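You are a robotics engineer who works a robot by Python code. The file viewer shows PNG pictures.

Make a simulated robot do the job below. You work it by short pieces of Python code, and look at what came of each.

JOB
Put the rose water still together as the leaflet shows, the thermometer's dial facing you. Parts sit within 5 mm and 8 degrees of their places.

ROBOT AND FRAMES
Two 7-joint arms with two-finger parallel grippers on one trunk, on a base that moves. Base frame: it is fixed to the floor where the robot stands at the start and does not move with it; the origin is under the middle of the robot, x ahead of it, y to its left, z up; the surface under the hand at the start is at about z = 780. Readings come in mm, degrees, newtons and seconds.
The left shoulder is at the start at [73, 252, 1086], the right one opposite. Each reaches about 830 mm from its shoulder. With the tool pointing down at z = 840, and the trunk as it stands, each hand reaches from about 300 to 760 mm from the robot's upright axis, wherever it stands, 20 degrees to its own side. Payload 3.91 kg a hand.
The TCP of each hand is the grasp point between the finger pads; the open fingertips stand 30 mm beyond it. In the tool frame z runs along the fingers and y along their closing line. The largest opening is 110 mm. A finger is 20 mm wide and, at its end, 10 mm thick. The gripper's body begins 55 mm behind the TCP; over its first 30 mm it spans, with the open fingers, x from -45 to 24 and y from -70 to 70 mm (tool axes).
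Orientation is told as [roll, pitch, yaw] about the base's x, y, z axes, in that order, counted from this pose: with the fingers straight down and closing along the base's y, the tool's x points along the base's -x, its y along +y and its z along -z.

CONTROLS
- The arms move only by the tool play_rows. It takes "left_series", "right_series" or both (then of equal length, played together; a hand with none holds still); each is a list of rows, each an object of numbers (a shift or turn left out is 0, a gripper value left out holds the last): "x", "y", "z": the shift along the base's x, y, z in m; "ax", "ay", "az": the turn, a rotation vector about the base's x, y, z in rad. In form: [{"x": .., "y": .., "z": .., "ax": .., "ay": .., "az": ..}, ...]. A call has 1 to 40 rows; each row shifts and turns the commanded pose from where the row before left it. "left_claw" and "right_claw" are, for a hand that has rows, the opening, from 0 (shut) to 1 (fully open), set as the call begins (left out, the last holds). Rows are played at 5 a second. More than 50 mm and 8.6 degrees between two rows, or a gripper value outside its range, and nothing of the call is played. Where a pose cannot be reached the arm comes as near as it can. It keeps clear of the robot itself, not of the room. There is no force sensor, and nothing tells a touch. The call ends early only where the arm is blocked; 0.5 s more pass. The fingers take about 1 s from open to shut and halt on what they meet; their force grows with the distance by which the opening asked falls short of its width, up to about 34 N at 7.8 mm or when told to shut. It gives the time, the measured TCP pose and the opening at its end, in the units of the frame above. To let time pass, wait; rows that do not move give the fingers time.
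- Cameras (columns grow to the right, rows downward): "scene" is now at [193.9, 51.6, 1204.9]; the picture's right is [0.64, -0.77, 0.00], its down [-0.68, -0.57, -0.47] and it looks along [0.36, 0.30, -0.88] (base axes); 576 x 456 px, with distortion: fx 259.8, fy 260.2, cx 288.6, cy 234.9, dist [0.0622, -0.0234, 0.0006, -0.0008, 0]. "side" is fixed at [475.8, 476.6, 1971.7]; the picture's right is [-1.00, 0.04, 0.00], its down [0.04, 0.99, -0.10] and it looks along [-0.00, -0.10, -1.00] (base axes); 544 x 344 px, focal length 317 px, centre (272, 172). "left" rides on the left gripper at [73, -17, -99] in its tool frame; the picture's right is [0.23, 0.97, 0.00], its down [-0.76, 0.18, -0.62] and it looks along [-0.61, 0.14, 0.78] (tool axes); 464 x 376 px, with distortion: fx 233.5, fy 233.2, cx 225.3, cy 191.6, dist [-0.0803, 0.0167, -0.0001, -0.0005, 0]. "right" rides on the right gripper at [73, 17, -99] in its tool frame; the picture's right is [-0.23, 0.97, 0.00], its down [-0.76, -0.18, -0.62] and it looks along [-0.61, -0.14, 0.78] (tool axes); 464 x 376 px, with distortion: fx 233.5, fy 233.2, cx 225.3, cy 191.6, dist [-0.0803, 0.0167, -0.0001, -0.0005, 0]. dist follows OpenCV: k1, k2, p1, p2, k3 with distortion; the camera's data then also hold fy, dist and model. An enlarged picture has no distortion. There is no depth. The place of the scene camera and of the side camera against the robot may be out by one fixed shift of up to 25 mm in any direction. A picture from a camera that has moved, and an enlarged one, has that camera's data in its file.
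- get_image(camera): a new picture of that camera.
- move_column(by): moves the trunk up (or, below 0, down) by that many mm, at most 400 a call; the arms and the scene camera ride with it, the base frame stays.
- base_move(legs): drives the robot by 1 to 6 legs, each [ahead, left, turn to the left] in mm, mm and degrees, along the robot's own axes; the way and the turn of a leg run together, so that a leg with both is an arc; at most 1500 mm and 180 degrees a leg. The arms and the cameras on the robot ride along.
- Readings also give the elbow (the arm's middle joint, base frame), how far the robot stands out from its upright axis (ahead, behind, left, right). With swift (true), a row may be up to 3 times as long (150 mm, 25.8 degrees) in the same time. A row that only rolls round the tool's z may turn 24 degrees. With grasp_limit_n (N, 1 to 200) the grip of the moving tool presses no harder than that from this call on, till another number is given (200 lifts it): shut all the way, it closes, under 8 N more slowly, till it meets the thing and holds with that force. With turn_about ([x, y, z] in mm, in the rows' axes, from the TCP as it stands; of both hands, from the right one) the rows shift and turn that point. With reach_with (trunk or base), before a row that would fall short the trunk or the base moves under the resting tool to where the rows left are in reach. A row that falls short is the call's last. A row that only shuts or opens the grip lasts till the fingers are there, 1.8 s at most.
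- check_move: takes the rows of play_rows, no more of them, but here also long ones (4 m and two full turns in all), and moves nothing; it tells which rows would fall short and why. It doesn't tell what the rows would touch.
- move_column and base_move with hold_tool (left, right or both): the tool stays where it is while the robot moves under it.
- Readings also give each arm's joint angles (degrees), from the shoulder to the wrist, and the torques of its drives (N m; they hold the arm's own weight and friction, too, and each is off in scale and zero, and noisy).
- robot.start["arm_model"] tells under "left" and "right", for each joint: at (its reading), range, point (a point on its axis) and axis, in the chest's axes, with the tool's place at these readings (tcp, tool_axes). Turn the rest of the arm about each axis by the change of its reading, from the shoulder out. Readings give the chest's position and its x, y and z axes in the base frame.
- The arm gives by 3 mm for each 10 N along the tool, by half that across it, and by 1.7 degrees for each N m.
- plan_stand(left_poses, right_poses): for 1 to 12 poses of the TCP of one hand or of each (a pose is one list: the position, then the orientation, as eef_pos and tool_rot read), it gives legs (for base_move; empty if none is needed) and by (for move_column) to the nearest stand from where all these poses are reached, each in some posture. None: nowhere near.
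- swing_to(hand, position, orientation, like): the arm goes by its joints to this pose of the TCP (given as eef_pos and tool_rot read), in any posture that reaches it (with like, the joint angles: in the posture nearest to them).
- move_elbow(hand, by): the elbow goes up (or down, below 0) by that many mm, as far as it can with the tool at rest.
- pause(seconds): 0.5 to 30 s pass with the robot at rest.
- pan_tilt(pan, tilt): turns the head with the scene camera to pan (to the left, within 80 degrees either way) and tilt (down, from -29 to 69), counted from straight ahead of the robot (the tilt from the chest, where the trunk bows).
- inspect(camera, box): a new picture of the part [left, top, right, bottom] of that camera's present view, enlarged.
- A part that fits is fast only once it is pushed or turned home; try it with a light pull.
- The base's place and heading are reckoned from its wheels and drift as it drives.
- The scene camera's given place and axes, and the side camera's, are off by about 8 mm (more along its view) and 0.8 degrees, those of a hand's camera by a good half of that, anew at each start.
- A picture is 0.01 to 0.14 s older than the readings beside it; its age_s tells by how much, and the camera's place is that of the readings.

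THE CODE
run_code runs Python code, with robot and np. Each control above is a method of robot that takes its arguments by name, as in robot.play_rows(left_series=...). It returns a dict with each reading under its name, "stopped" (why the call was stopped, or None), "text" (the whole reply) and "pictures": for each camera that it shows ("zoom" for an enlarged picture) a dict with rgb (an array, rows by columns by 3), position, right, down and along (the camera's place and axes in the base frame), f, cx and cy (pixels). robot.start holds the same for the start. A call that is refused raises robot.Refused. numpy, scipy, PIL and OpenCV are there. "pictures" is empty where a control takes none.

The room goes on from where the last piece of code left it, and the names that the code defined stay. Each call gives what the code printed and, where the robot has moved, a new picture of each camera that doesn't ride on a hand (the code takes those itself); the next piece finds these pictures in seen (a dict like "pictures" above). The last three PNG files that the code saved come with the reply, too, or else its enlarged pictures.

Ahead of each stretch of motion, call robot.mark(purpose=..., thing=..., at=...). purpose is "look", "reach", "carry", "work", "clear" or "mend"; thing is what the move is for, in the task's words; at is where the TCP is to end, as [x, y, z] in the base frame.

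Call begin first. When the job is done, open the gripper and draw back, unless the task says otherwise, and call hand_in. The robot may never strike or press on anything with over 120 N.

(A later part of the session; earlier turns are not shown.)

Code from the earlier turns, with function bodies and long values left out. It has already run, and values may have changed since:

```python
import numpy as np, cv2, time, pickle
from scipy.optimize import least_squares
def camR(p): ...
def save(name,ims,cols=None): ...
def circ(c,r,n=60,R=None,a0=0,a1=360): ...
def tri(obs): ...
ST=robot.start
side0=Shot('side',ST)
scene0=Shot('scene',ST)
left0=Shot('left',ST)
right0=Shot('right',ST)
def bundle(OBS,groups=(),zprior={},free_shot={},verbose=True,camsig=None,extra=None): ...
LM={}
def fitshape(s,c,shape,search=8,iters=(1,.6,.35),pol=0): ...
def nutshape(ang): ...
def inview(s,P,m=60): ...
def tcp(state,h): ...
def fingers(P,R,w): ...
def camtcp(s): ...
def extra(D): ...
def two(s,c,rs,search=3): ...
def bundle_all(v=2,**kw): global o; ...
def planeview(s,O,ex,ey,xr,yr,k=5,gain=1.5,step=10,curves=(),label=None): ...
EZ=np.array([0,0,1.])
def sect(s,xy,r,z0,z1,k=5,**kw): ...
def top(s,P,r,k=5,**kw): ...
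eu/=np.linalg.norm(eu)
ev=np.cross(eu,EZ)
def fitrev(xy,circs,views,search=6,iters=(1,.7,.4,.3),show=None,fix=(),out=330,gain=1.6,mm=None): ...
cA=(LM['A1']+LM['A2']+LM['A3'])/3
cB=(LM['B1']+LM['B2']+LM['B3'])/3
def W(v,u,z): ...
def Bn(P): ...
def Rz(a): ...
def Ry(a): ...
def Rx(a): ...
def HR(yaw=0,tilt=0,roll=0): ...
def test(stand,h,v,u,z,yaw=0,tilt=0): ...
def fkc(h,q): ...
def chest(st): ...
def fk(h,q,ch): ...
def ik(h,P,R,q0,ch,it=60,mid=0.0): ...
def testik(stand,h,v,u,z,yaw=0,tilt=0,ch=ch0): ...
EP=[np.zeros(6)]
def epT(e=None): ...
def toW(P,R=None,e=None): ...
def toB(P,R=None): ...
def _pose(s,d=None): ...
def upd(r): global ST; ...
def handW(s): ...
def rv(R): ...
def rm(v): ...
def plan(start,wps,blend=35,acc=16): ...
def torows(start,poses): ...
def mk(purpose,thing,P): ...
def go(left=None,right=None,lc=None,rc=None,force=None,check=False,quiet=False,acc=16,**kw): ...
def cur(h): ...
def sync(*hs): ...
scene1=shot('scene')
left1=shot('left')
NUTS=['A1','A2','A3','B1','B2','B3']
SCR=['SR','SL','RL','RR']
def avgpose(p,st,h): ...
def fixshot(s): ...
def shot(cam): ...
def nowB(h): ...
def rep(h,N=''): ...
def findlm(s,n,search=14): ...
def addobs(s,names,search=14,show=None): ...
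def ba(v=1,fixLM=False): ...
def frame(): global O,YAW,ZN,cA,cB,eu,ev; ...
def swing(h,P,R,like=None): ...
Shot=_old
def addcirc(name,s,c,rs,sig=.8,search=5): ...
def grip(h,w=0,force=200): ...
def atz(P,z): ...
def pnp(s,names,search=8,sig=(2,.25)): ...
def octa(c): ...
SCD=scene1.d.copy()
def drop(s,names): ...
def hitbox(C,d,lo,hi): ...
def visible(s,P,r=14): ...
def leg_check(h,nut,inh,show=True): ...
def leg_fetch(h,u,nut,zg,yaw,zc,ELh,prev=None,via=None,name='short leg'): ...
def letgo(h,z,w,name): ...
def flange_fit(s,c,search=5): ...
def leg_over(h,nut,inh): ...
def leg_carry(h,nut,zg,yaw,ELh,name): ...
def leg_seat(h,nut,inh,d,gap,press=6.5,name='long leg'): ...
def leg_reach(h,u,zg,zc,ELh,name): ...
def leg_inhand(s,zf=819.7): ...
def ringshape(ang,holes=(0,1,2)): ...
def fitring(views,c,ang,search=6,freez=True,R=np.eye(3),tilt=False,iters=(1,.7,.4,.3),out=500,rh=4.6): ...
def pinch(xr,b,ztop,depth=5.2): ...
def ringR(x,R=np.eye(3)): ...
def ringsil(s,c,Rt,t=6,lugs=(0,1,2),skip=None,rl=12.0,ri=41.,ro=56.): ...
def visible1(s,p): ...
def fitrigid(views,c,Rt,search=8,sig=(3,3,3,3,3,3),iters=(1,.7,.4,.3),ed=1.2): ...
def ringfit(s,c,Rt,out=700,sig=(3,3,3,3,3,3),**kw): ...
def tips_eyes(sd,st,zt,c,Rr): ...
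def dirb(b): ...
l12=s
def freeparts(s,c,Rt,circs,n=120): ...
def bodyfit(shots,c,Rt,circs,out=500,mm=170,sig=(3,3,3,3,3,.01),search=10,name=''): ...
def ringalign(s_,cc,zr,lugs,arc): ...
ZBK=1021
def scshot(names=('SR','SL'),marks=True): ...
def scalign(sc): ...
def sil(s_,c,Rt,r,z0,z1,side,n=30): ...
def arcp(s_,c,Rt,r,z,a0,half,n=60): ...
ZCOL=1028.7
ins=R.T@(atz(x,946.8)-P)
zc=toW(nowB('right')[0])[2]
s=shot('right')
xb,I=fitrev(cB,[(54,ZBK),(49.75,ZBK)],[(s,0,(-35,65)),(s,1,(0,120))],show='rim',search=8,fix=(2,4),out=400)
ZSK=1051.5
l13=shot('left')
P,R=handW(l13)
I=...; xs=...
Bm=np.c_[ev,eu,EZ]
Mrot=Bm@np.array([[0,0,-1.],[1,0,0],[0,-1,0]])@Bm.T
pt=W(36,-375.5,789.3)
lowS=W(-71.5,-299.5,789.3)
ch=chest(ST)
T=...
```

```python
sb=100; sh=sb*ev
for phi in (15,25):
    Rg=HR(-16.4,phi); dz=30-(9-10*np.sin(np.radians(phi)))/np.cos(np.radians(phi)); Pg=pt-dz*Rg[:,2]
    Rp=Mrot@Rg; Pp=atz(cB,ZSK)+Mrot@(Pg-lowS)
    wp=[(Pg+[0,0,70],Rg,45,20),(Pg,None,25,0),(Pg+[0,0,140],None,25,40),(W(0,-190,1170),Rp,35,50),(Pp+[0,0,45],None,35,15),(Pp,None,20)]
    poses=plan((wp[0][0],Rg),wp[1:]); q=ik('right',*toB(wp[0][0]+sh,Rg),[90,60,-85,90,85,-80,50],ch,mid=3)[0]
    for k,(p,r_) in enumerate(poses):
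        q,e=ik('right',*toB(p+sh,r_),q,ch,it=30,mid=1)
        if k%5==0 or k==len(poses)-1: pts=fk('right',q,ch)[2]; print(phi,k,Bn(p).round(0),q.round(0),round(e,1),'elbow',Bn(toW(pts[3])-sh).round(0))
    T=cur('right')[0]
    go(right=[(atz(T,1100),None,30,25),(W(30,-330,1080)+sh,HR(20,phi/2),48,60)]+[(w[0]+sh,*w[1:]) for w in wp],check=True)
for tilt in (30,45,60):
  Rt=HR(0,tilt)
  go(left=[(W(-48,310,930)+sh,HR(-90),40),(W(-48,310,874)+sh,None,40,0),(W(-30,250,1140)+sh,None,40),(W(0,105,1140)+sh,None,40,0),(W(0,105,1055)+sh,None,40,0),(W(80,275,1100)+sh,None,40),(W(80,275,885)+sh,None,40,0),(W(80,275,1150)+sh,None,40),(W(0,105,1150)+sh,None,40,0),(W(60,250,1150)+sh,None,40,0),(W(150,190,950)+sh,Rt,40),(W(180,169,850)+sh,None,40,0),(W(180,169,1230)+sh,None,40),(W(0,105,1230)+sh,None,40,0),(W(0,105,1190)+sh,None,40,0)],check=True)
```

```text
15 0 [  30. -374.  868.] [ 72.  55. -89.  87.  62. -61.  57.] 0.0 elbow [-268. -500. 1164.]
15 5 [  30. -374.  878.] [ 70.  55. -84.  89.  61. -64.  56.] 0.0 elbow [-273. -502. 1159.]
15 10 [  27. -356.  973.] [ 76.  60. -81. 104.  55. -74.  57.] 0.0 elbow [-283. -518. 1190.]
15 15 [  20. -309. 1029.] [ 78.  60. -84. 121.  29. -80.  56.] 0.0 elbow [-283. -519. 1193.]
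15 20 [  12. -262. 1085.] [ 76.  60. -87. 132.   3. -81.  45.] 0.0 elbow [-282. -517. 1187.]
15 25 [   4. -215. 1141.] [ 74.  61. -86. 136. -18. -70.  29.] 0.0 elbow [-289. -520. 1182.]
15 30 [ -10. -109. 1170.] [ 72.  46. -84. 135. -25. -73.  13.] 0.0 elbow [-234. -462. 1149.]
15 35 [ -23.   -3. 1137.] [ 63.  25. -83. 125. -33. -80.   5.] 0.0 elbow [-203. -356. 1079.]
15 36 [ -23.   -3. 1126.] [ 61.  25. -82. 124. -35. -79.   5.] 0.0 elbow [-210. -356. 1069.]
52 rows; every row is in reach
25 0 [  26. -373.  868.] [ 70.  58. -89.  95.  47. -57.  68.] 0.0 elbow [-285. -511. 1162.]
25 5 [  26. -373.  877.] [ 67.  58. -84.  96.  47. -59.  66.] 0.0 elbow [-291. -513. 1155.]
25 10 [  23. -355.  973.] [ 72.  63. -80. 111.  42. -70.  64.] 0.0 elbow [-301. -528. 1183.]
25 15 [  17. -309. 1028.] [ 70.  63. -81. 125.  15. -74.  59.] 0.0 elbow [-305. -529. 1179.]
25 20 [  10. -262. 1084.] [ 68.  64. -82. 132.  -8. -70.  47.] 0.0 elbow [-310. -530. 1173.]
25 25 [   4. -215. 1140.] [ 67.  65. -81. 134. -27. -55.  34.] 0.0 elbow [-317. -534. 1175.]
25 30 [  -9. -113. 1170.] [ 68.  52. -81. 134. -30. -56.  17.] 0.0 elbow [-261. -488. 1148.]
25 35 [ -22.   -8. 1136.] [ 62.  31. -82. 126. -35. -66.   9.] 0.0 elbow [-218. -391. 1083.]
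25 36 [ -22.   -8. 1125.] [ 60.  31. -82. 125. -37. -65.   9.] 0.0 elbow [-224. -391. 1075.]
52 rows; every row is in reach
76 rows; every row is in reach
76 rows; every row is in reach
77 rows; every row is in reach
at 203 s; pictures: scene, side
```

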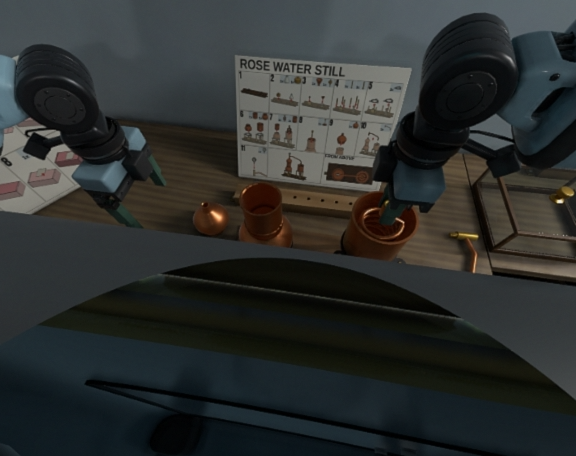

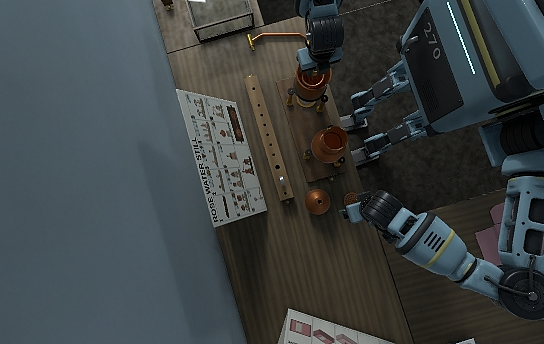

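```python
letgo('right',1055,40,'coil')
T=cur('right')[0]; phi=18; Rg=HR(-16.4,phi)
go(right=[(atz(T,1105),None,30,22),(W(60,-260,1090),HR(40,6),48,60),(W(120,-365,960),Rg,48)])
mk('reach','sieve',W(-48.3,309.8,874))
r=upd(robot.base_move(legs=[[-100,0,0]])); print(ST['robot x, y, heading'])
EP.append(EP[-1].copy()); sync()
l14=shot('left'); r4=shot('right'); sc=shot('scene'); sc.d=SCD.copy()
for h in ('left','right'): print(Bn(cur(h)[0]))
print([n for n in NUTS+SCR if visible(l14,LM[n])],[n for n in NUTS+SCR if visible(r4,LM[n])])
save('a.png',[l14.crop((1620,1000),3000,1700,out=900,gain=1.5,curves=[circ(LM[n],4.4) for n in SCR]+[circ(atz(xs,783.4),31.3),circ(LM['onion'],11)]),r4.crop((1620,1000),3000,1700,out=900,gain=1.5,curves=[circ(LM[n],4.4) for n in SCR])],1)
```

```text
right 17 at [ 120.3 -364.1  960.5] err [0.1 0.9 0.5] rot [0.1 0.2 0.2] w 39.6 q [83, 61, -90, 101, 64, -69, 61] t 207.6
[-132.5, 85.3, 13.4]
[-109.19  321.14 1010.07]
[  20.77 -364.78  960.83]
['A1', 'A2', 'A3', 'SL', 'RL'] ['RR']
at 209 s; pictures: scene, side, a.png
```

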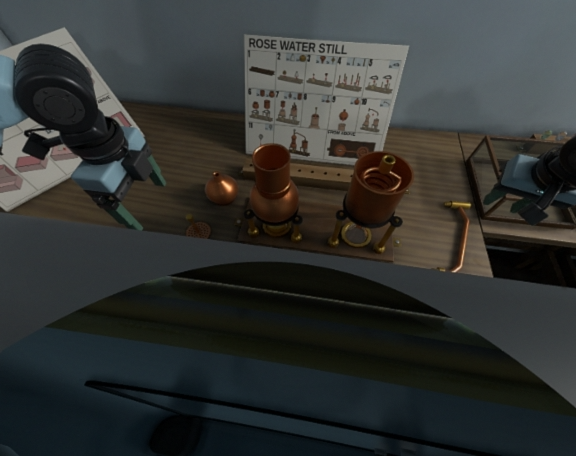

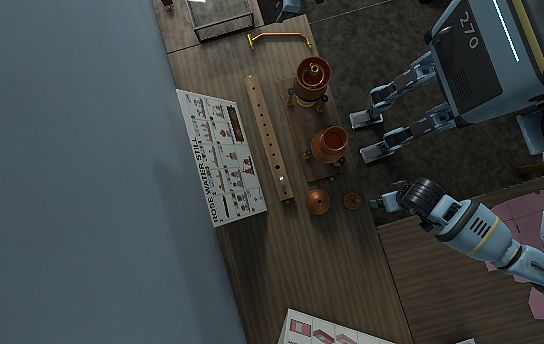

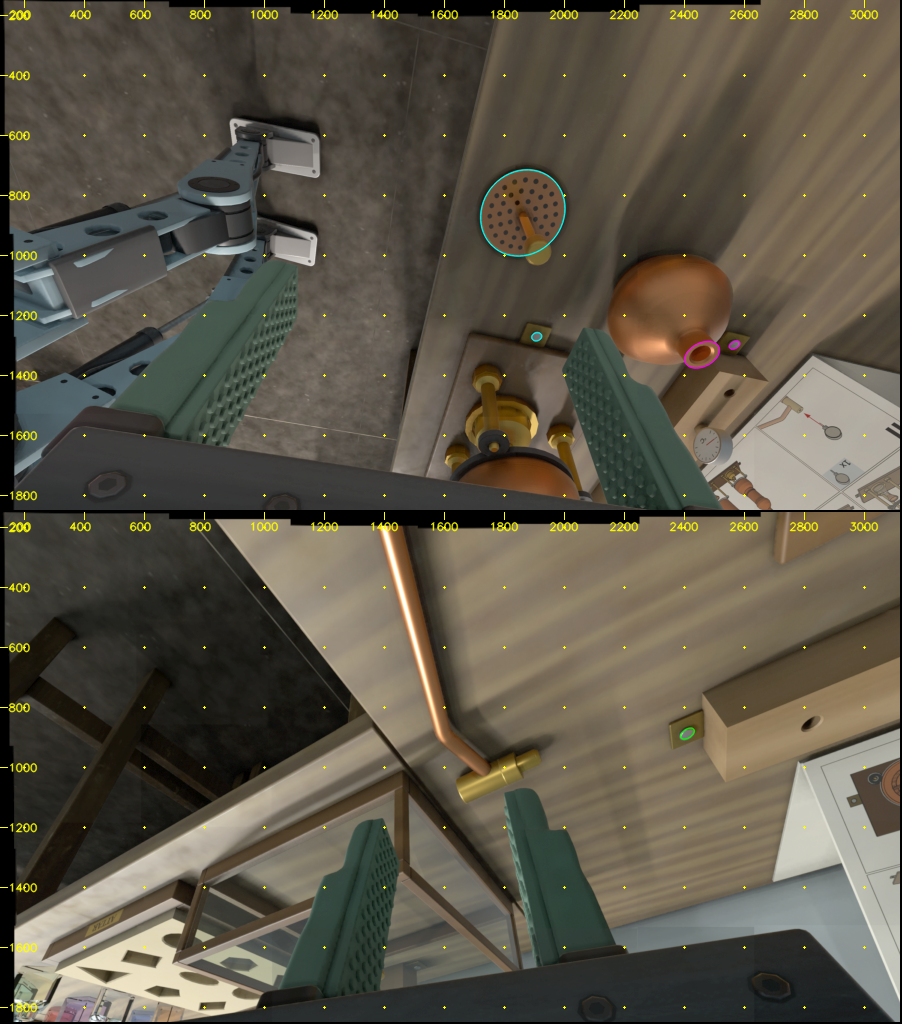

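```python
ob=[]
for s_,n in ((l14,'SL'),(l14,'RL'),(r4,'RR')):
    c,q=findlm(s_,n,12); ob.append((s_,LM[n].copy(),s_.proj(c))); print(n,(c-LM[n])[:2],q)
c,q=fitshape(l14,atz(xs,783.4),[circ([0,0,0],31.3)],search=10); ob.append((l14,atz(xs,783.4),l14.proj(c))); print('sieve',c[:2]-xs[:2],q)
c,q=fitshape(l14,LM['onion'],[circ([0,0,0],11.1),circ([0,0,0],7.6)],search=10); ob.append((l14,LM['onion'].copy(),l14.proj(c))); print('onion',(c-LM['onion'])[:2],q)
e0=EP[-1].copy()
def res(x):
    EP[-1]=e0+[x[0],x[1],0,0,0,x[2]]; return np.concatenate([s_.proj(P_)-uv for s_,P_,uv in ob])
o=least_squares(res,[0,0,0]); res(o.x); print(o.x,o.fun.round(1),EP[-1])
ps_=atz(xs,0); Rw=HR(-90)
go(left=[(atz(ps_,935),Rw,35,20),(atz(ps_,905),None,20)],lc=34)
s=shot('left'); P,R=handW(s)
x,I=fitrev(ps_,[(7.6,856.6),(31.3,783.4)],[(s,0,(180,90)),(s,1,(0,120))],show='sieve',out=500,fix=(2,3,4,5),search=12); print(Bn(x[:2]),Bn(P))
save('a.png',I)
```

```text
SL [ 0.13 -0.11] 0.5688932815855335
RL [-0.22  0.05] 0.3304475280270858
RR [ 1.06 -0.24] 0.8619383619468003
sieve [-0.09  0.28] 0.22684496482361674
onion [-0.39 -0.07] 0.49030255476833523
[-0.65  0.57 -0.07] [-0.2  0.4  0.5  0.6  2.3 -2.1 -1.   2.7  1.2  1.1] [-0.76 -0.27  0.11 -0.02 -0.    0.27]
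left 6 at [-49.  309.7 905.4] err [-0.7 -0.3  0.4] rot [-0.1  0.1 -0.1] w 34.2 q [92, 53, -111, 102, 81, -66, -38] t 211.0
sieve xy [201.24 481.74] r,z [[7.6, 856.6], [31.3, 783.4]] res 0.32
[-48.1  310.34] [-48.99 309.72 905.35]
at 211 s; pictures: scene, side, a.png
```

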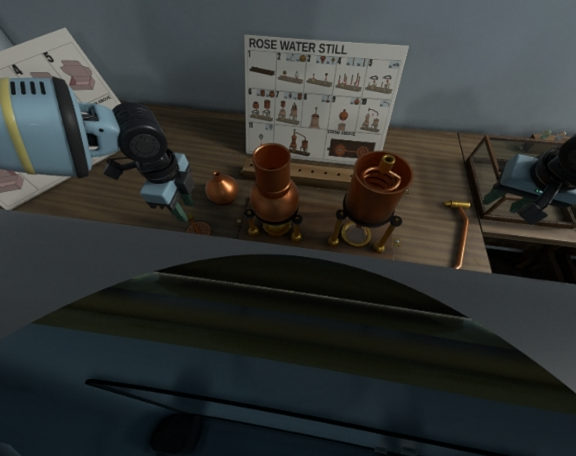

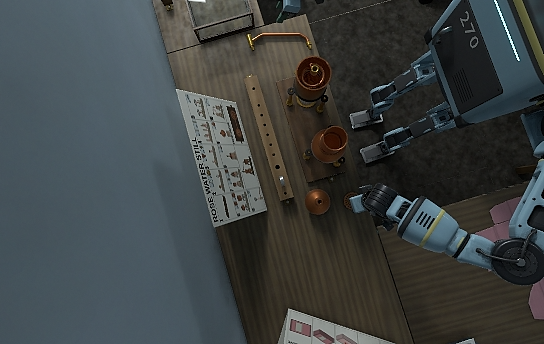

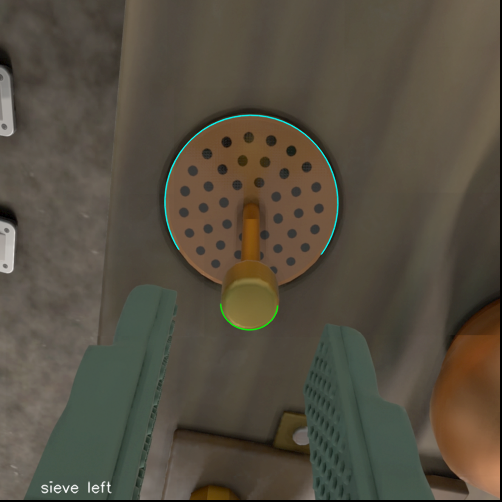

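```python
T=cur('left')[0]+np.r_[x[:2]-P[:2],0]
go(left=[(atz(T,872),None,14)],quiet=True)
grip('left',0,25)
s=shot('left'); P,R=handW(s)
x,I=fitrev(P,[(31.3,783.4)],[(s,0,(0,100))],show='sieve',out=400,fix=(2,3),search=12); inh=R.T@(atz(x,783.4)-P); print(inh)
tg=atz(cA,0)-atz(Rw@inh,0); mk('carry','sieve',atz(tg,1054))
go(left=[(atz(T,890),None,10,0),(atz(T,1148),None,35,70),(atz(tg,1148),None,35,14),(atz(tg,1131),None,12)],acc=8)
s=shot('left'); P,R=handW(s); c=P+R@inh
x,I2=fitrev(c,[(31.3,c[2])],[(s,0,(0,100))],show='sieve',out=600,fix=(2,3),search=12,mm=120); print(Bn(x[:2]),c[2])
xc,I3=fitrev(cA,[(37.1,ZCOL),(34.6,ZCOL)],[(s,0,(0,90)),(s,1,(0,60))],show='column',out=600,fix=(2,3,4,5),search=12,mm=120); print(Bn(xc[:2]))
sc=shot('scene'); sc.d=SCD.copy()
save('a.png',I2+I3); save('b.png',sect(sc,cA,50,985,1090,5,gain=2))
```

```text
left  at [-48.7 310.4 872.5] err [-1.3 -0.3  0.5] rot [-0.2  0.1 -0.1] w 14.4 q [88, 52, -112, 99, 79, -63, -39] t 213.3
sieve xy [200.49 481.29] r,z [[31.3, 783.4]] res 0.29
[-0.13  0.01 89.12]
left 20 at [  -0.8  105.9 1131.4] err [-1.   0.5  0.4] rot [-0.1  0.  -0. ] w 14.4 q [112, 25, -98, 91, 103, -87, -25] t 217.8
sieve xy [296.85 294.33] r,z [[31.3, 1042.3]] res 0.41
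[ -1.   105.28] 1042.3083188994024
column xy [299.24 294.13] r,z [[37.1, 1028.7], [34.6, 1028.7]] res 0.35
[  1.27 104.5 ]
at 218 s; pictures: scene, side, a.png, b.png
```

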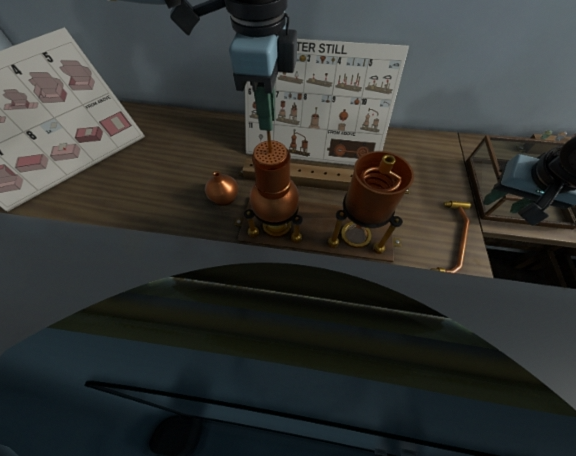

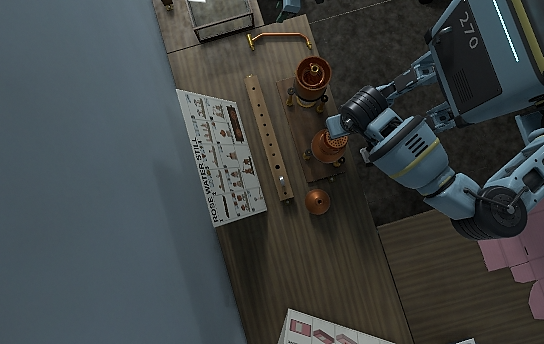

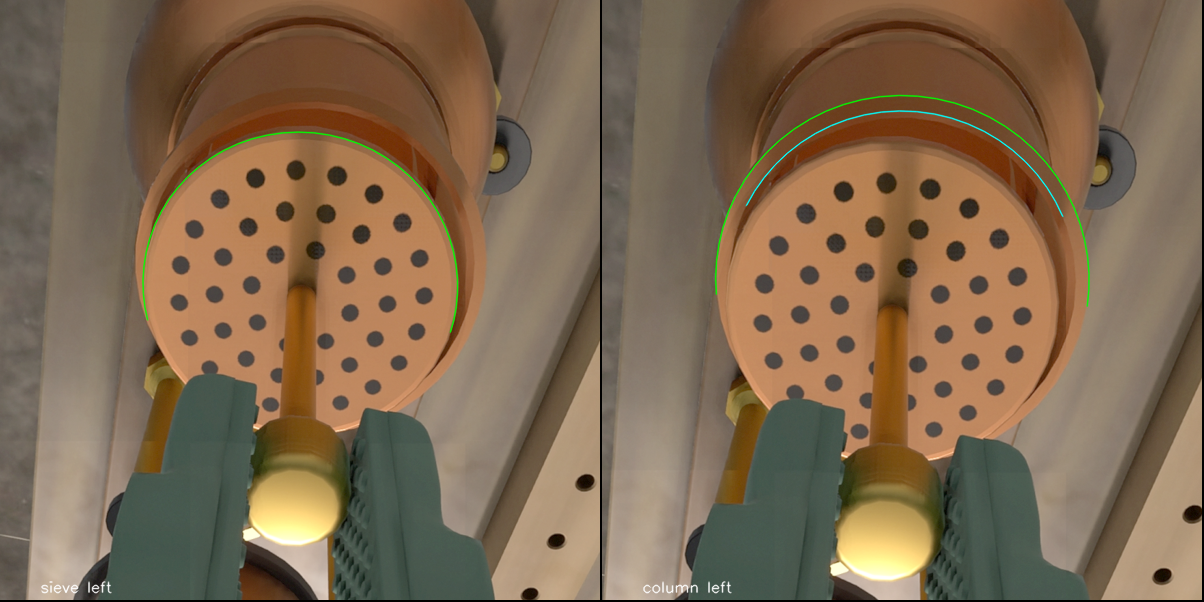

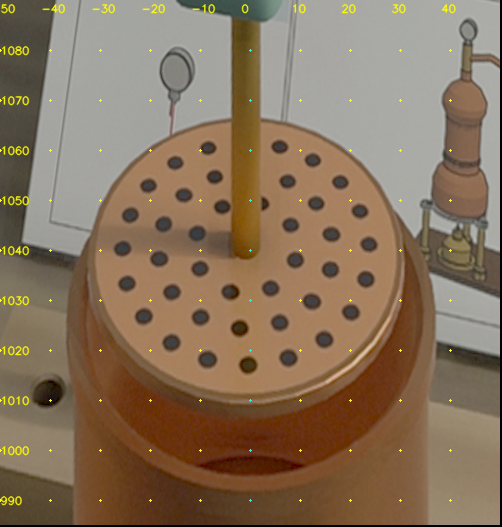

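```python
d=np.r_[xc[:2]-x[:2],0]; k0=W(363.3,553.3,0)
save('a.png',[l12.look(atz(k0,800)-15*eu,90,out=600,gain=2,grid=False,curves=[circ(atz(k0,z),32.9) for z in (790,795,800)]),side0.look(atz(k0,810),100,out=600,gain=2.4,grid=False,curves=[circ(atz(k0,z),32.9,a0=20,a1=160) for z in (790,795,800)])])
```

```text
at 218 s; pictures: a.png
```

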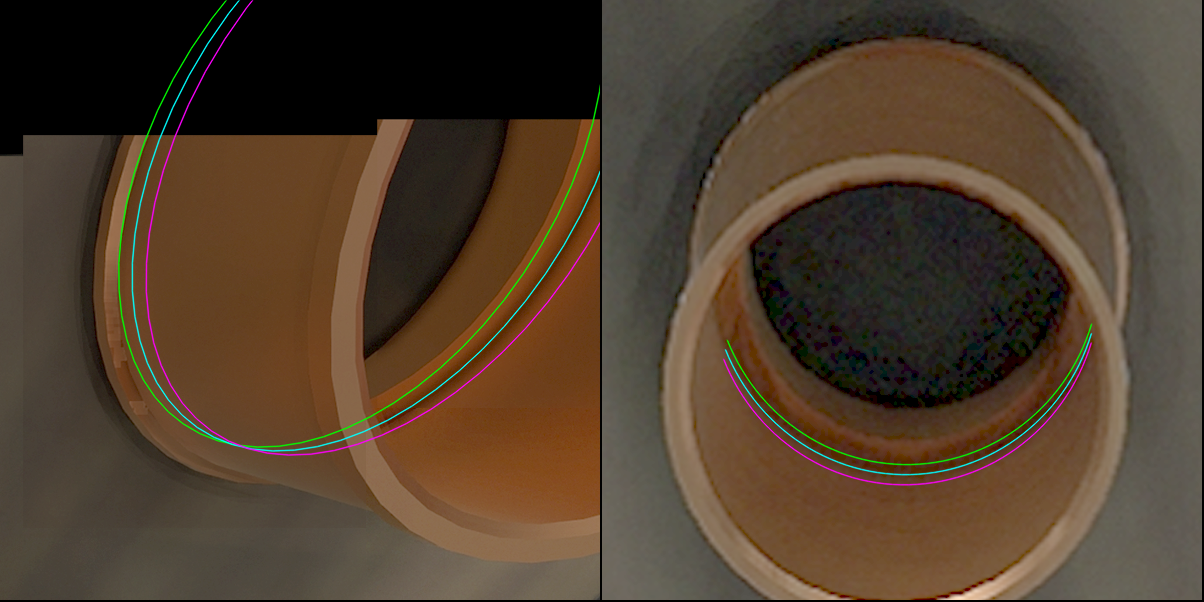

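```python
import inspect as _ins
print(d, Bn(cur('left')[0]), Bn(cur('left')[0]+d), inh)
print(nowB('left'), nowB('right'))
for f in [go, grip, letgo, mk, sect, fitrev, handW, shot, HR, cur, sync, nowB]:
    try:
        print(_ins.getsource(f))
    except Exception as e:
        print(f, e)
import os
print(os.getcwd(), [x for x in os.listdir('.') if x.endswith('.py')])
```

```text
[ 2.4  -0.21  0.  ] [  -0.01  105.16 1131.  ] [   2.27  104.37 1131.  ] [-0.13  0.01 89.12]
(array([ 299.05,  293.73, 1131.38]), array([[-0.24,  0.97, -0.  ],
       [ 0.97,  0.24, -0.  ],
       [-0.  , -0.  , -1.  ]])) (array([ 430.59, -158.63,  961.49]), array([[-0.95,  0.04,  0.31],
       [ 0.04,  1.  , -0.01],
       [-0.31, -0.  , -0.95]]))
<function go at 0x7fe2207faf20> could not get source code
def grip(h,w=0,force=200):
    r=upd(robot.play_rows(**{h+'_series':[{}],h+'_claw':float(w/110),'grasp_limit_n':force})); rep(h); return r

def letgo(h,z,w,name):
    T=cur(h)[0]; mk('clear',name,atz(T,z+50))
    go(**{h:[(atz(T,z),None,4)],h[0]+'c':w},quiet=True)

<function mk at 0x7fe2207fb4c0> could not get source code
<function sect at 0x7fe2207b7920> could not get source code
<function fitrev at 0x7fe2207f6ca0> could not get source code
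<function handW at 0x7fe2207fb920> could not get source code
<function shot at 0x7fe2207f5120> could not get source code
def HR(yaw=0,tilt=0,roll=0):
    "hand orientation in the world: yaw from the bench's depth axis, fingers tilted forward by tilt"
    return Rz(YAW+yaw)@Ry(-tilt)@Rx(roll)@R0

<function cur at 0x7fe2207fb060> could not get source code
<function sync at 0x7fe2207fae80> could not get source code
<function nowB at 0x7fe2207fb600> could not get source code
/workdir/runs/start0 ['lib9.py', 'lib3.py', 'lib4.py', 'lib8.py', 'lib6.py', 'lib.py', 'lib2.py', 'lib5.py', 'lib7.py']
at 218 s; pictures: none, as the robot has not moved
```

View /workdir/runs/start0/lib.py

```text
     1	
     2	import numpy as np, cv2, time, pickle
     3	from PIL import Image, ImageDraw
     4	from scipy.spatial.transform import Rotation as Rot
     5	from scipy.optimize import least_squares
     6	from scipy.ndimage import map_coordinates, gaussian_filter
     7	np.set_printoptions(precision=2,suppress=True,linewidth=160)
     8	SIZE={'scene':(576,456),'side':(544,344),'left':(464,376),'right':(464,376)}
     9	R0=np.diag([-1.,1,-1])
    10	def rpy2R(rpy): return Rot.from_euler('xyz',rpy,degrees=True).as_matrix()@R0
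    11	def R2rpy(R): return Rot.from_matrix(R@R0.T).as_euler('xyz',degrees=True)
    12	def ortho(M):
    13	    u,s,vt=np.linalg.svd(M); return u@vt
    14	def camR(p): return ortho(np.array([p['right'],p['down'],p['along']],float).T)
    15	class Shot:
    16	    """undistorted sharp mosaic of one camera, filled on demand while the robot stands"""
    17	    def __init__(s,cam,state,S=6):
    18	        s.cam=cam; s.state={k:v for k,v in state.items() if k not in('pictures','arm_model')}
    19	        p=robot.get_image(camera=cam)['pictures'][cam]
    20	        s.raw=p['rgb']; s.p={k:v for k,v in p.items() if k!='rgb'}
    21	        s.C0=np.array(p['position'],float); s.R0=camR(p)
    22	        s.S=S; s.f=p['f']*S; W,H=SIZE[cam]; m=45 if cam in('left','right') else 0
    23	        s.cx=(p['cx']+m)*S; s.cy=(p['cy']+m)*S; s.W=int((W+2*m)*S); s.H=int((H+2*m)*S)
    24	        s.dist=np.array(p.get('dist',np.zeros(5)),float)
    25	        s.K0=np.array([[p['f'],0,p['cx']],[0,p.get('fy',p['f']),p['cy']],[0,0,1]])
    26	        K=np.array([[s.f,0,s.cx],[0,s.f,s.cy],[0,0,1]])
    27	        mx,my=cv2.initUndistortRectifyMap(s.K0,s.dist,None,K,(s.W,s.H),cv2.CV_32FC1)
    28	        s.img=cv2.remap(s.raw,mx,my,cv2.INTER_CUBIC); s.done=set(); s.d=np.zeros(6); s.live=True
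    29	    def pose(s,d=None):
    30	        if d is None: d=CAL.get(s.cam,np.zeros(6))
    31	        R=s.R0@Rot.from_rotvec(np.radians(d[3:])).as_matrix(); C=s.C0+s.R0@d[:3]
    32	        Rw=Rot.from_rotvec(np.radians(s.d[3:])).as_matrix()
    33	        return C+s.d[:3],Rw@R
    34	    def proj(s,P,pose=None):
    35	        C,R=pose or s.pose(); q=(np.asarray(P,float)-C)@R
    36	        return np.stack([s.f*q[...,0]/q[...,2]+s.cx,s.f*q[...,1]/q[...,2]+s.cy],-1)
    37	    def ray(s,uv):
    38	        C,R=s.pose(); uv=np.asarray(uv,float)
    39	        d=np.stack([(uv[...,0]-s.cx)/s.f,(uv[...,1]-s.cy)/s.f,np.ones(uv.shape[:-1])],-1)@R.T
    40	        return C,d/np.linalg.norm(d,axis=-1,keepdims=True)
    41	    def atz(s,uv,z):
    42	        C,d=s.ray(uv); return C+d*((z-C[2])/d[...,2])[...,None]
    43	    def toraw(s,uv):
    44	        uv=np.asarray(uv,float).reshape(-1,2)
    45	        q=np.c_[(uv[:,0]-s.cx)/s.f,(uv[:,1]-s.cy)/s.f,np.ones(len(uv))]
    46	        return cv2.projectPoints(q,np.zeros(3),np.zeros(3),s.K0,s.dist)[0].reshape(-1,2)
    47	    def fill(s,box=None):
    48	        if not s.live: return s
    49	        W,H=SIZE[s.cam]; tw,th=W/s.S,H/s.S; sx,sy=tw*0.86,th*0.86
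    50	        if box is None: x0,y0,x1,y1=0,0,W,H
    51	        else:
    52	            g=np.array([[x,y] for x in np.linspace(max(box[0],0),min(box[2],s.W),5) for y in np.linspace(max(box[1],0),min(box[3],s.H),5)])
    53	            g=s.toraw(g); x0,y0=np.clip(g.min(0),0,[W,H]); x1,y1=np.clip(g.max(0),0,[W,H])
    54	        for i in range(int(x0//sx),int(min(x1,W-1)//sx)+1):
    55	            for j in range(int(y0//sy),int(min(y1,H-1)//sy)+1):
    56	                if (i,j) in s.done: continue
    57	                s.done.add((i,j))
    58	                l=min(max(i*sx-tw*.07,0),W-tw); t=min(max(j*sy-th*.07,0),H-th)
    59	                z=robot.inspect(camera=s.cam,box=[int(round(l)),int(round(t)),min(W,int(round(l+tw))),min(H,int(round(t+th)))])['pictures']['zoom']
    60	                if np.abs(np.array(z['position'])-np.array(s.p['position'])).max()>0.5: print('camera moved',s.cam,z['position'],s.C0); s.live=False; return s
    61	                k=s.f/z['f']; h,w=z['rgb'].shape[:2]
    62	                u0=int(np.ceil((1-z['cx'])*k+s.cx)); v0=int(np.ceil((1-z['cy'])*k+s.cy)); u1=int((w-2-z['cx'])*k+s.cx); v1=int((h-2-z['cy'])*k+s.cy)
    63	                u0=max(u0,0);v0=max(v0,0);u1=min(u1,s.W);v1=min(v1,s.H)
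    64	                if u1<=u0 or v1<=v0: continue
    65	                M=np.array([[1/k,0,(u0-s.cx)/k+z['cx']],[0,1/k,(v0-s.cy)/k+z['cy']]])
    66	                T=cv2.warpAffine(z['rgb'],M,(u1-u0,v1-v0),flags=cv2.INTER_CUBIC|cv2.WARP_INVERSE_MAP,borderMode=cv2.BORDER_REPLICATE)
    67	                B=s.img[v0:v1,u0:u1]; ok=(B.max(-1)>0)&(T.max(-1)<245)&(B.max(-1)<245)
    68	                if ok.mean()>.2: T=np.clip(T*(B[ok].mean(0)/np.maximum(T[ok].mean(0),1)),0,255).astype(np.uint8)
    69	                s.img[v0:v1,u0:u1]=T
    70	        return s
    71	    def crop(s,uv,w,h=None,out=None,curves=(),pts=(),gain=1.0,grid=True,label=None):
    72	        h=h or w; k=(out or w)/w
    73	        x0,y0=uv[0]-w/2,uv[1]-h/2
    74	        s.fill([x0,y0,x0+w,y0+h])
    75	        src=s.img
    76	        if k<0.8: src=cv2.GaussianBlur(src,(0,0),0.4/k)
    77	        im=cv2.warpAffine(src,np.array([[1/k,0,x0],[0,1/k,y0]]),(int(w*k),int(h*k)),flags=cv2.INTER_CUBIC|cv2.WARP_INVERSE_MAP)
    78	        if gain!=1: im=(255*(im/255.)**(1/gain)).astype(np.uint8)
    79	        im=np.ascontiguousarray(im)
    80	        if grid:
    81	            st=[g for g in (10,20,50,100,200,500) if g*k>=55][0]
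    82	            for x in range(int(np.ceil(x0/st))*st,int(x0+w),st):
    83	                X=int(round((x-x0)*k)); cv2.line(im,(X,0),(X,7),(255,255,0),1); cv2.putText(im,str(x),(X-15,18),0,0.36,(255,255,0),1,cv2.LINE_AA)
    84	                for y in range(int(np.ceil(y0/st))*st,int(y0+h),st): cv2.circle(im,(X,int(round((y-y0)*k))),1,(255,255,0),-1)
    85	            for y in range(int(np.ceil(y0/st))*st,int(y0+h),st):
    86	                Y=int(round((y-y0)*k)); cv2.line(im,(0,Y),(7,Y),(255,255,0),1); cv2.putText(im,str(y),(8,Y+4),0,0.36,(255,255,0),1,cv2.LINE_AA)
    87	        cols=[(0,255,0),(0,255,255),(255,0,255),(255,60,60),(255,255,255)]
    88	        for i,c in enumerate(curves):
    89	            c=np.asarray(c,float); q=s.proj(c) if c.shape[-1]==3 else c
    90	            q=(q-[x0,y0])*k
    91	            if np.abs(q).max()<1e5: cv2.polylines(im,[np.round(q*16).astype(np.int32)],False,cols[i%3],1,cv2.LINE_AA,4)
    92	        for c in pts:
    93	            c=np.asarray(c,float); q=s.proj(c) if c.shape[-1]==3 else c
    94	            for a in ((q-[x0,y0])*k).reshape(-1,2):
    95	                if np.abs(a).max()<1e5: cv2.circle(im,tuple(np.round(a*16).astype(int)),24,(255,40,40),-1,cv2.LINE_AA,4)
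    96	        if label: cv2.putText(im,label,(40,im.shape[0]-8),0,0.5,(255,255,255),1,cv2.LINE_AA)
    97	        return im
    98	    def look(s,P,mm,out=400,asp=1.0,**kw):
    99	        C,R=s.pose(); w=mm*s.f/((np.asarray(P,float)-C)@R)[2]
   100	        return s.crop(s.proj(P),w,w*asp,out=out,**kw)
   101	def save(name,ims,cols=None):
   102	    if isinstance(ims,np.ndarray): ims=[ims]
   103	    cols=cols or len(ims); h=max(i.shape[0] for i in ims); w=max(i.shape[1] for i in ims); rows=-(-len(ims)//cols)
   104	    o=np.zeros((rows*(h+2),cols*(w+2),3),np.uint8)
   105	    for n,i in enumerate(ims): o[n//cols*(h+2):n//cols*(h+2)+i.shape[0],n%cols*(w+2):n%cols*(w+2)+i.shape[1]]=i
   106	    Image.fromarray(o).save(name)
   107	def circ(c,r,n=60,R=None,a0=0,a1=360):
   108	    t=np.radians(np.linspace(a0,a1,n)); q=np.c_[r*np.cos(t),r*np.sin(t),0*t]
   109	    return np.asarray(c,float)+(q if R is None else q@R.T)
   110	def tri(obs):
   111	    A=np.zeros((3,3)); b=np.zeros(3); rs=[]
   112	    for s,uv in obs:
   113	        C,d=s.ray(uv); M=np.eye(3)-np.outer(d,d); A+=M; b+=M@C; rs.append((M,C))
   114	    P=np.linalg.solve(A,b); return P,np.array([np.linalg.norm(M@(P-C)) for M,C in rs])
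   115	
```

```python
sl=shot('left'); sc=shot('scene'); sc.d=SCD.copy(); sr=shot('right')
save('a.png',[cv2.resize(sc.raw,None,fx=1.6,fy=1.6,interpolation=cv2.INTER_CUBIC),cv2.resize(sl.raw,None,fx=1.9,fy=1.9,interpolation=cv2.INTER_CUBIC)])
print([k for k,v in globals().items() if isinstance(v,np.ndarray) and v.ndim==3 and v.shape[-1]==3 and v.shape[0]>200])
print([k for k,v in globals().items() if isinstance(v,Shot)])
```

```text
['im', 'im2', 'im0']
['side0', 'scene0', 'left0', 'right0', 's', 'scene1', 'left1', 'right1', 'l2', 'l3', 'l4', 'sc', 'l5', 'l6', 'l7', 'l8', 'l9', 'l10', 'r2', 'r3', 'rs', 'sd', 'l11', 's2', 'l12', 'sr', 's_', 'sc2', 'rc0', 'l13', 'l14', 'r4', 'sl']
at 218 s; pictures: a.png
```

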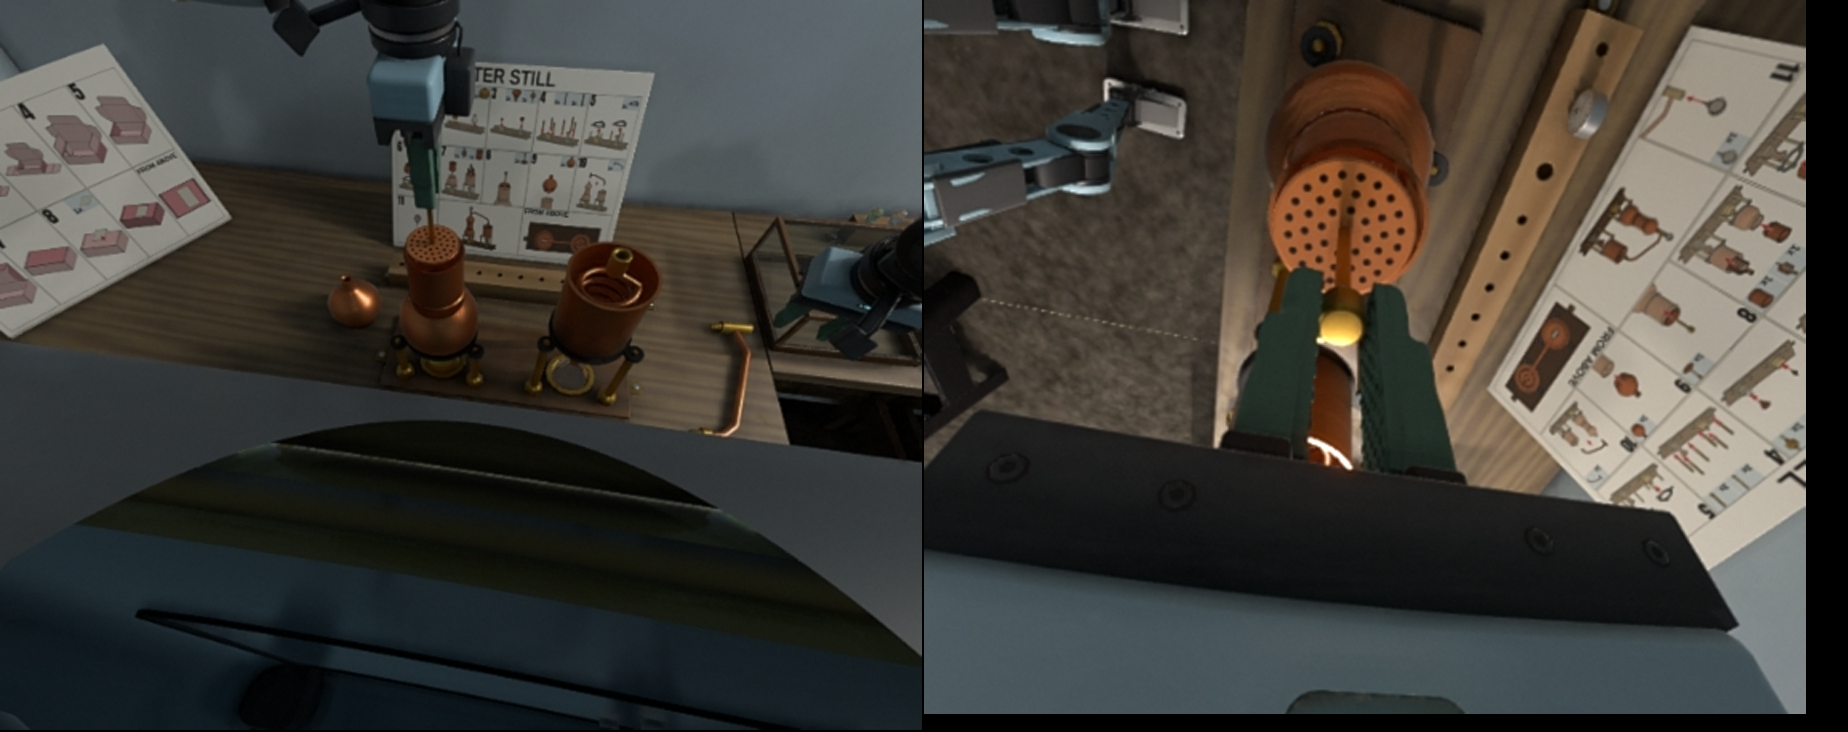

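```python
z=robot.inspect(camera='scene',box=[280,90,400,170])['pictures']['zoom']['rgb']
a=sl.crop(sl.proj(W(290,100,850)),1000,1300,out=800,gain=1.3,grid=False)
save('a.png',[cv2.resize(z,None,fx=1.7,fy=1.7,interpolation=cv2.INTER_CUBIC),cv2.rotate(a,cv2.ROTATE_90_COUNTERCLOCKWISE)],1)
```

```text
at 218 s; pictures: a.png
```

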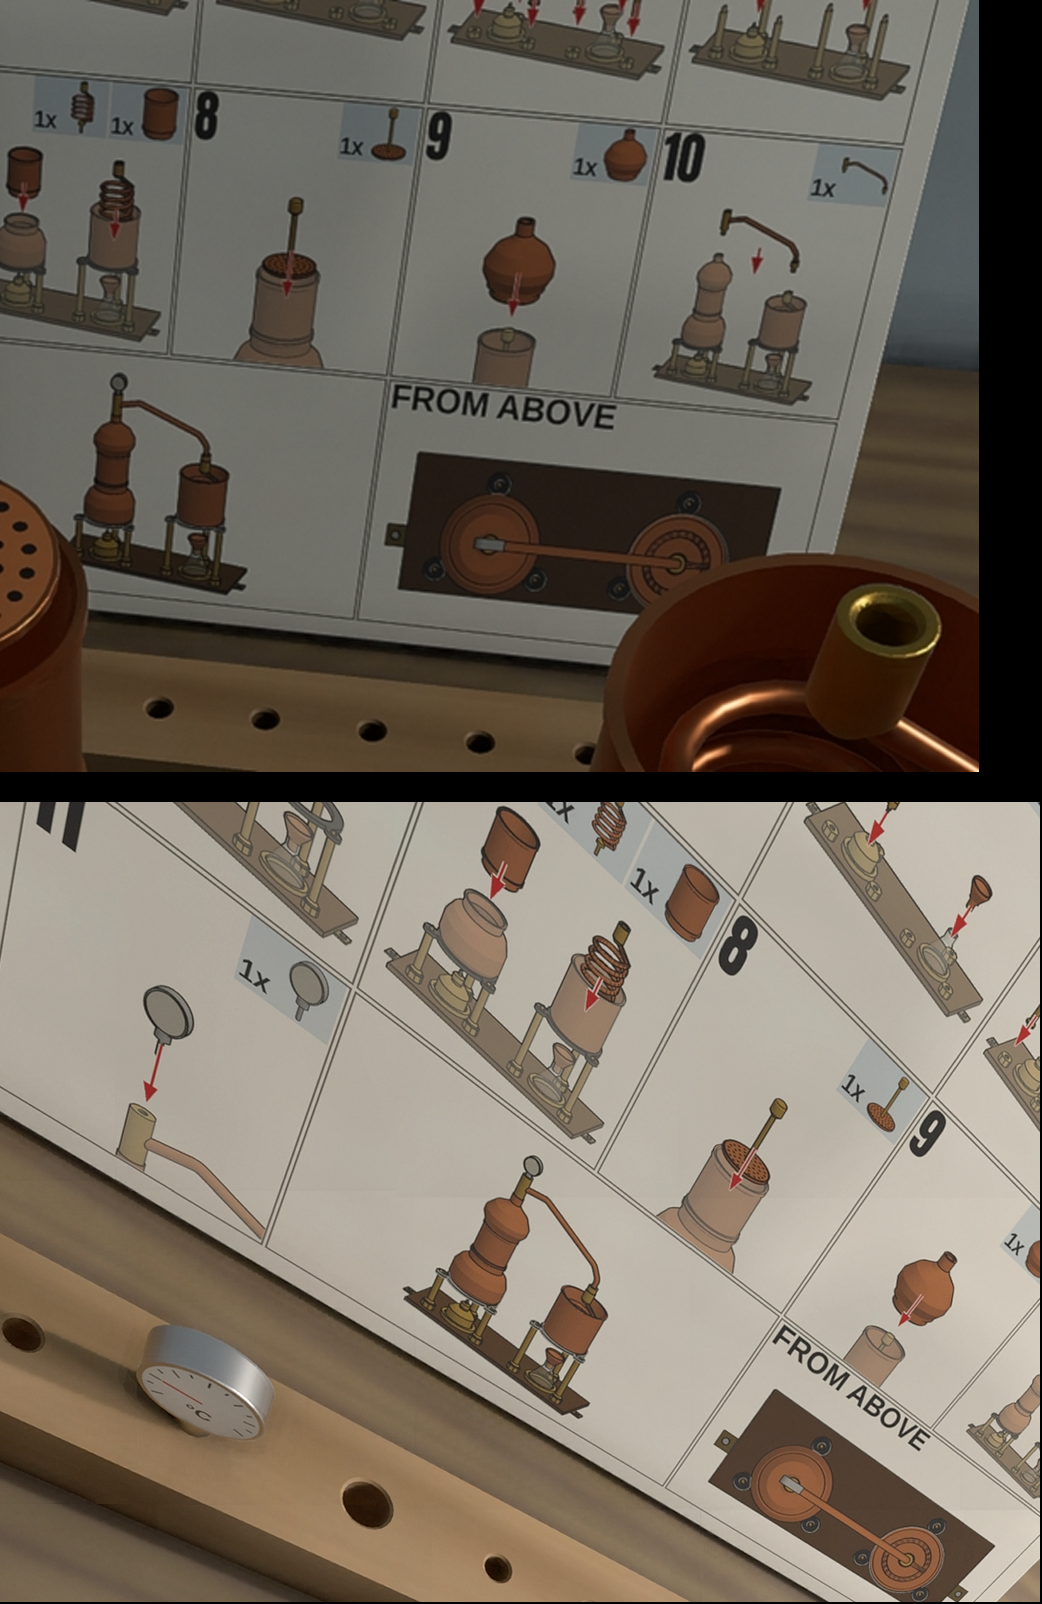

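```python
T=cur('left')[0]+d
mk('carry','sieve',atz(T,1058))
go(left=[(atz(T,1127),None,4,2),(atz(T,1112),None,5,3),(atz(T,1066),None,12)])
sl=shot('left'); sc=shot('scene'); sc.d=SCD.copy()
save('a.png',[sl.look(atz(cA,1020),130,out=600,gain=1.6,grid=False),sc.look(atz(cA,1020),130,out=600,gain=1.6,grid=False)])
```

```text
left 9 at [   1.2  103.9 1066.4] err [-0.9 -0.7  0.4] rot [-0.1  0.1 -0.1] w 14.4 q [107, 24, -102, 91, 98, -82, -24] t 220.0
at 220 s; pictures: scene, side, a.png
```

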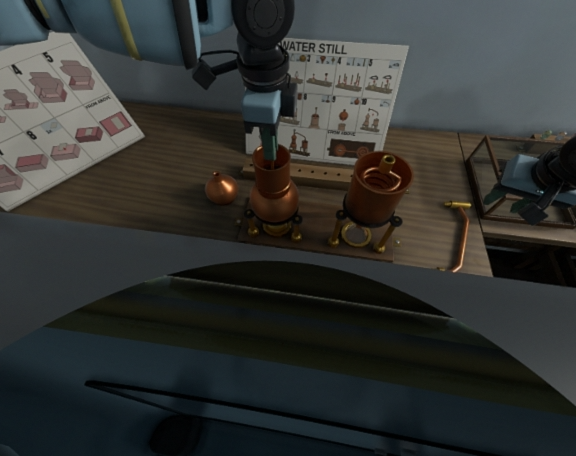

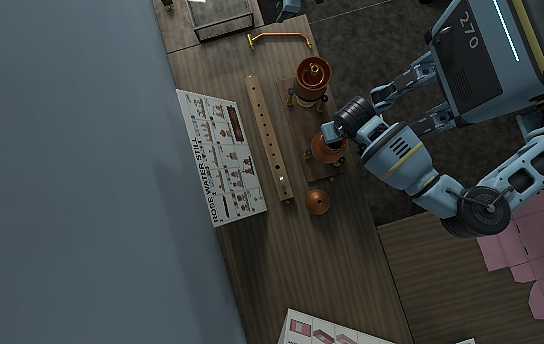

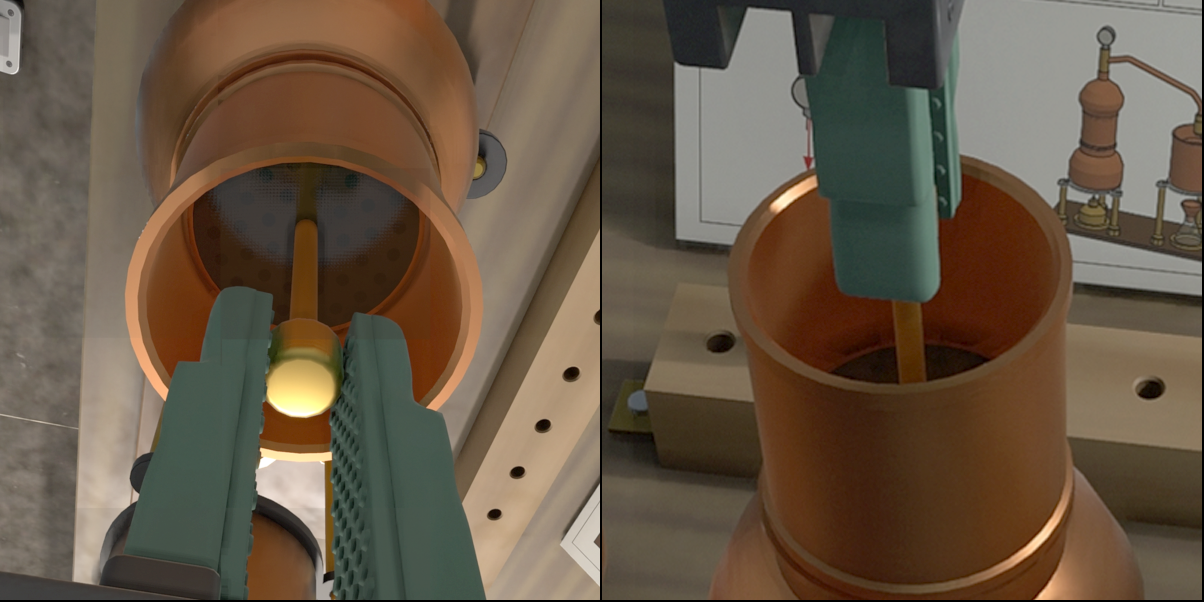

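```python
go(left=[(atz(T,1055.5),None,4)])
sl=shot('left'); sc=shot('scene'); sc.d=SCD.copy()
save('a.png',[sl.look(atz(cA,1010),130,out=600,gain=1.6,grid=False),sc.look(atz(cA,1010),130,out=600,gain=1.6,grid=False)])
```

```text
left 3 at [   1.5  104.8 1059.5] err [-0.9  0.2  4. ] rot [-0.1  0.  -0. ] w 14.4 q [106, 24, -102, 91, 97, -81, -24] t 221.0
at 221 s; pictures: scene, side, a.png
```

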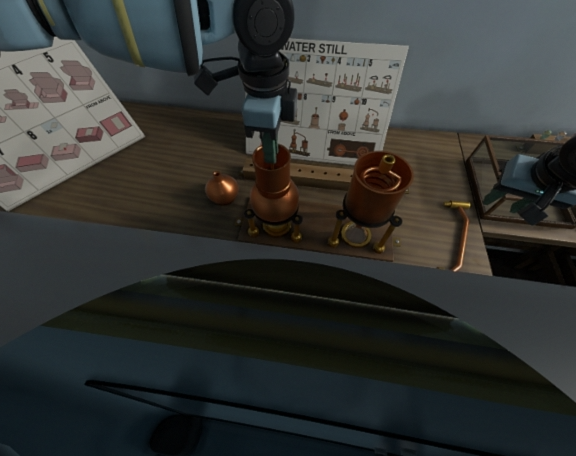

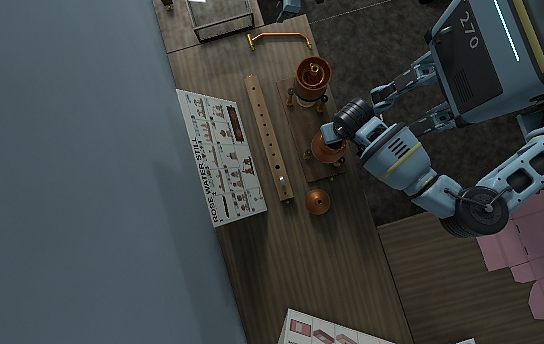

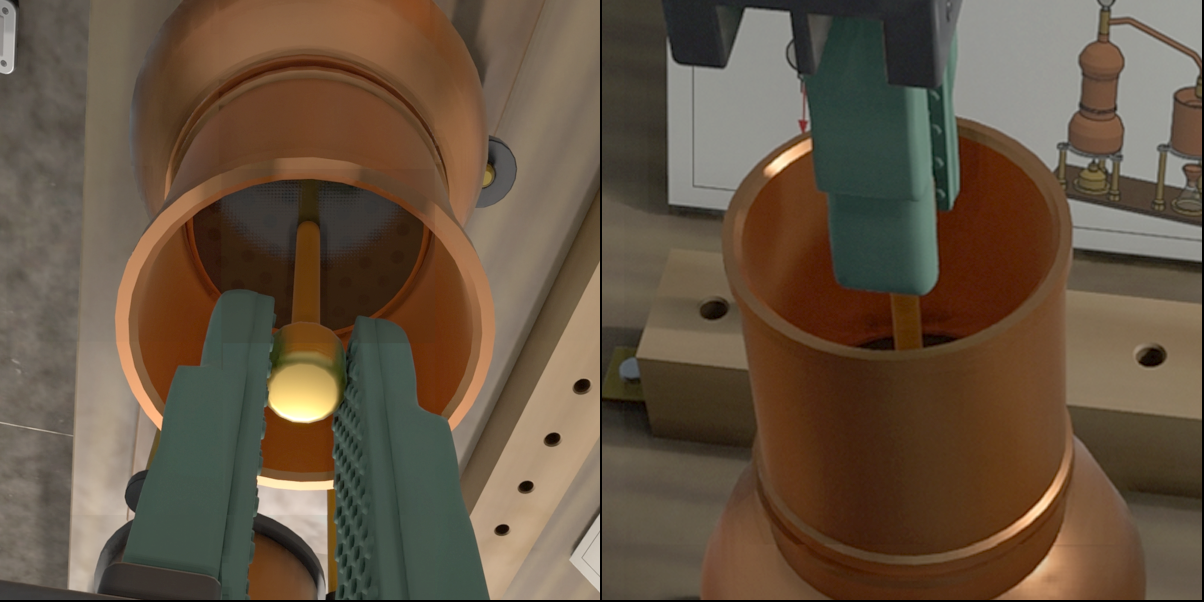

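```python
letgo('left',1059.3,30,'sieve')
on=LM['onion'].copy(); print(Bn(on))
mk('reach','onion dome',atz(on,885))
go(left=[(atz(T,1105),None,22,25),(W(70,255,1075),None,42,60),(atz(on,980),None,42,30),(atz(on,925),None,25)],lc=30)
sl=shot('left'); sc=shot('scene'); sc.d=SCD.copy()
save('a.png',[sl.look(atz(on,850),170,out=600,gain=1.6,grid=False,curves=[circ(atz(on,872.5),11.1)]),sc.look(atz(on,850),170,out=600,gain=1.6,grid=False,curves=[circ(atz(on,872.5),11.1)]),sc.look(atz(cA,1020),130,out=600,gain=1.6,grid=False)])
```

```text
[ 79.9  274.71 872.98]
left 13 at [ 77.9 275.  926. ] err [-2.  -0.2  1. ] rot [-0.1  0.  -0.1] w 29.5 q [92, 34, -106, 69, 93, -70, -54] t 224.9
at 225 s; pictures: scene, side, a.png
```

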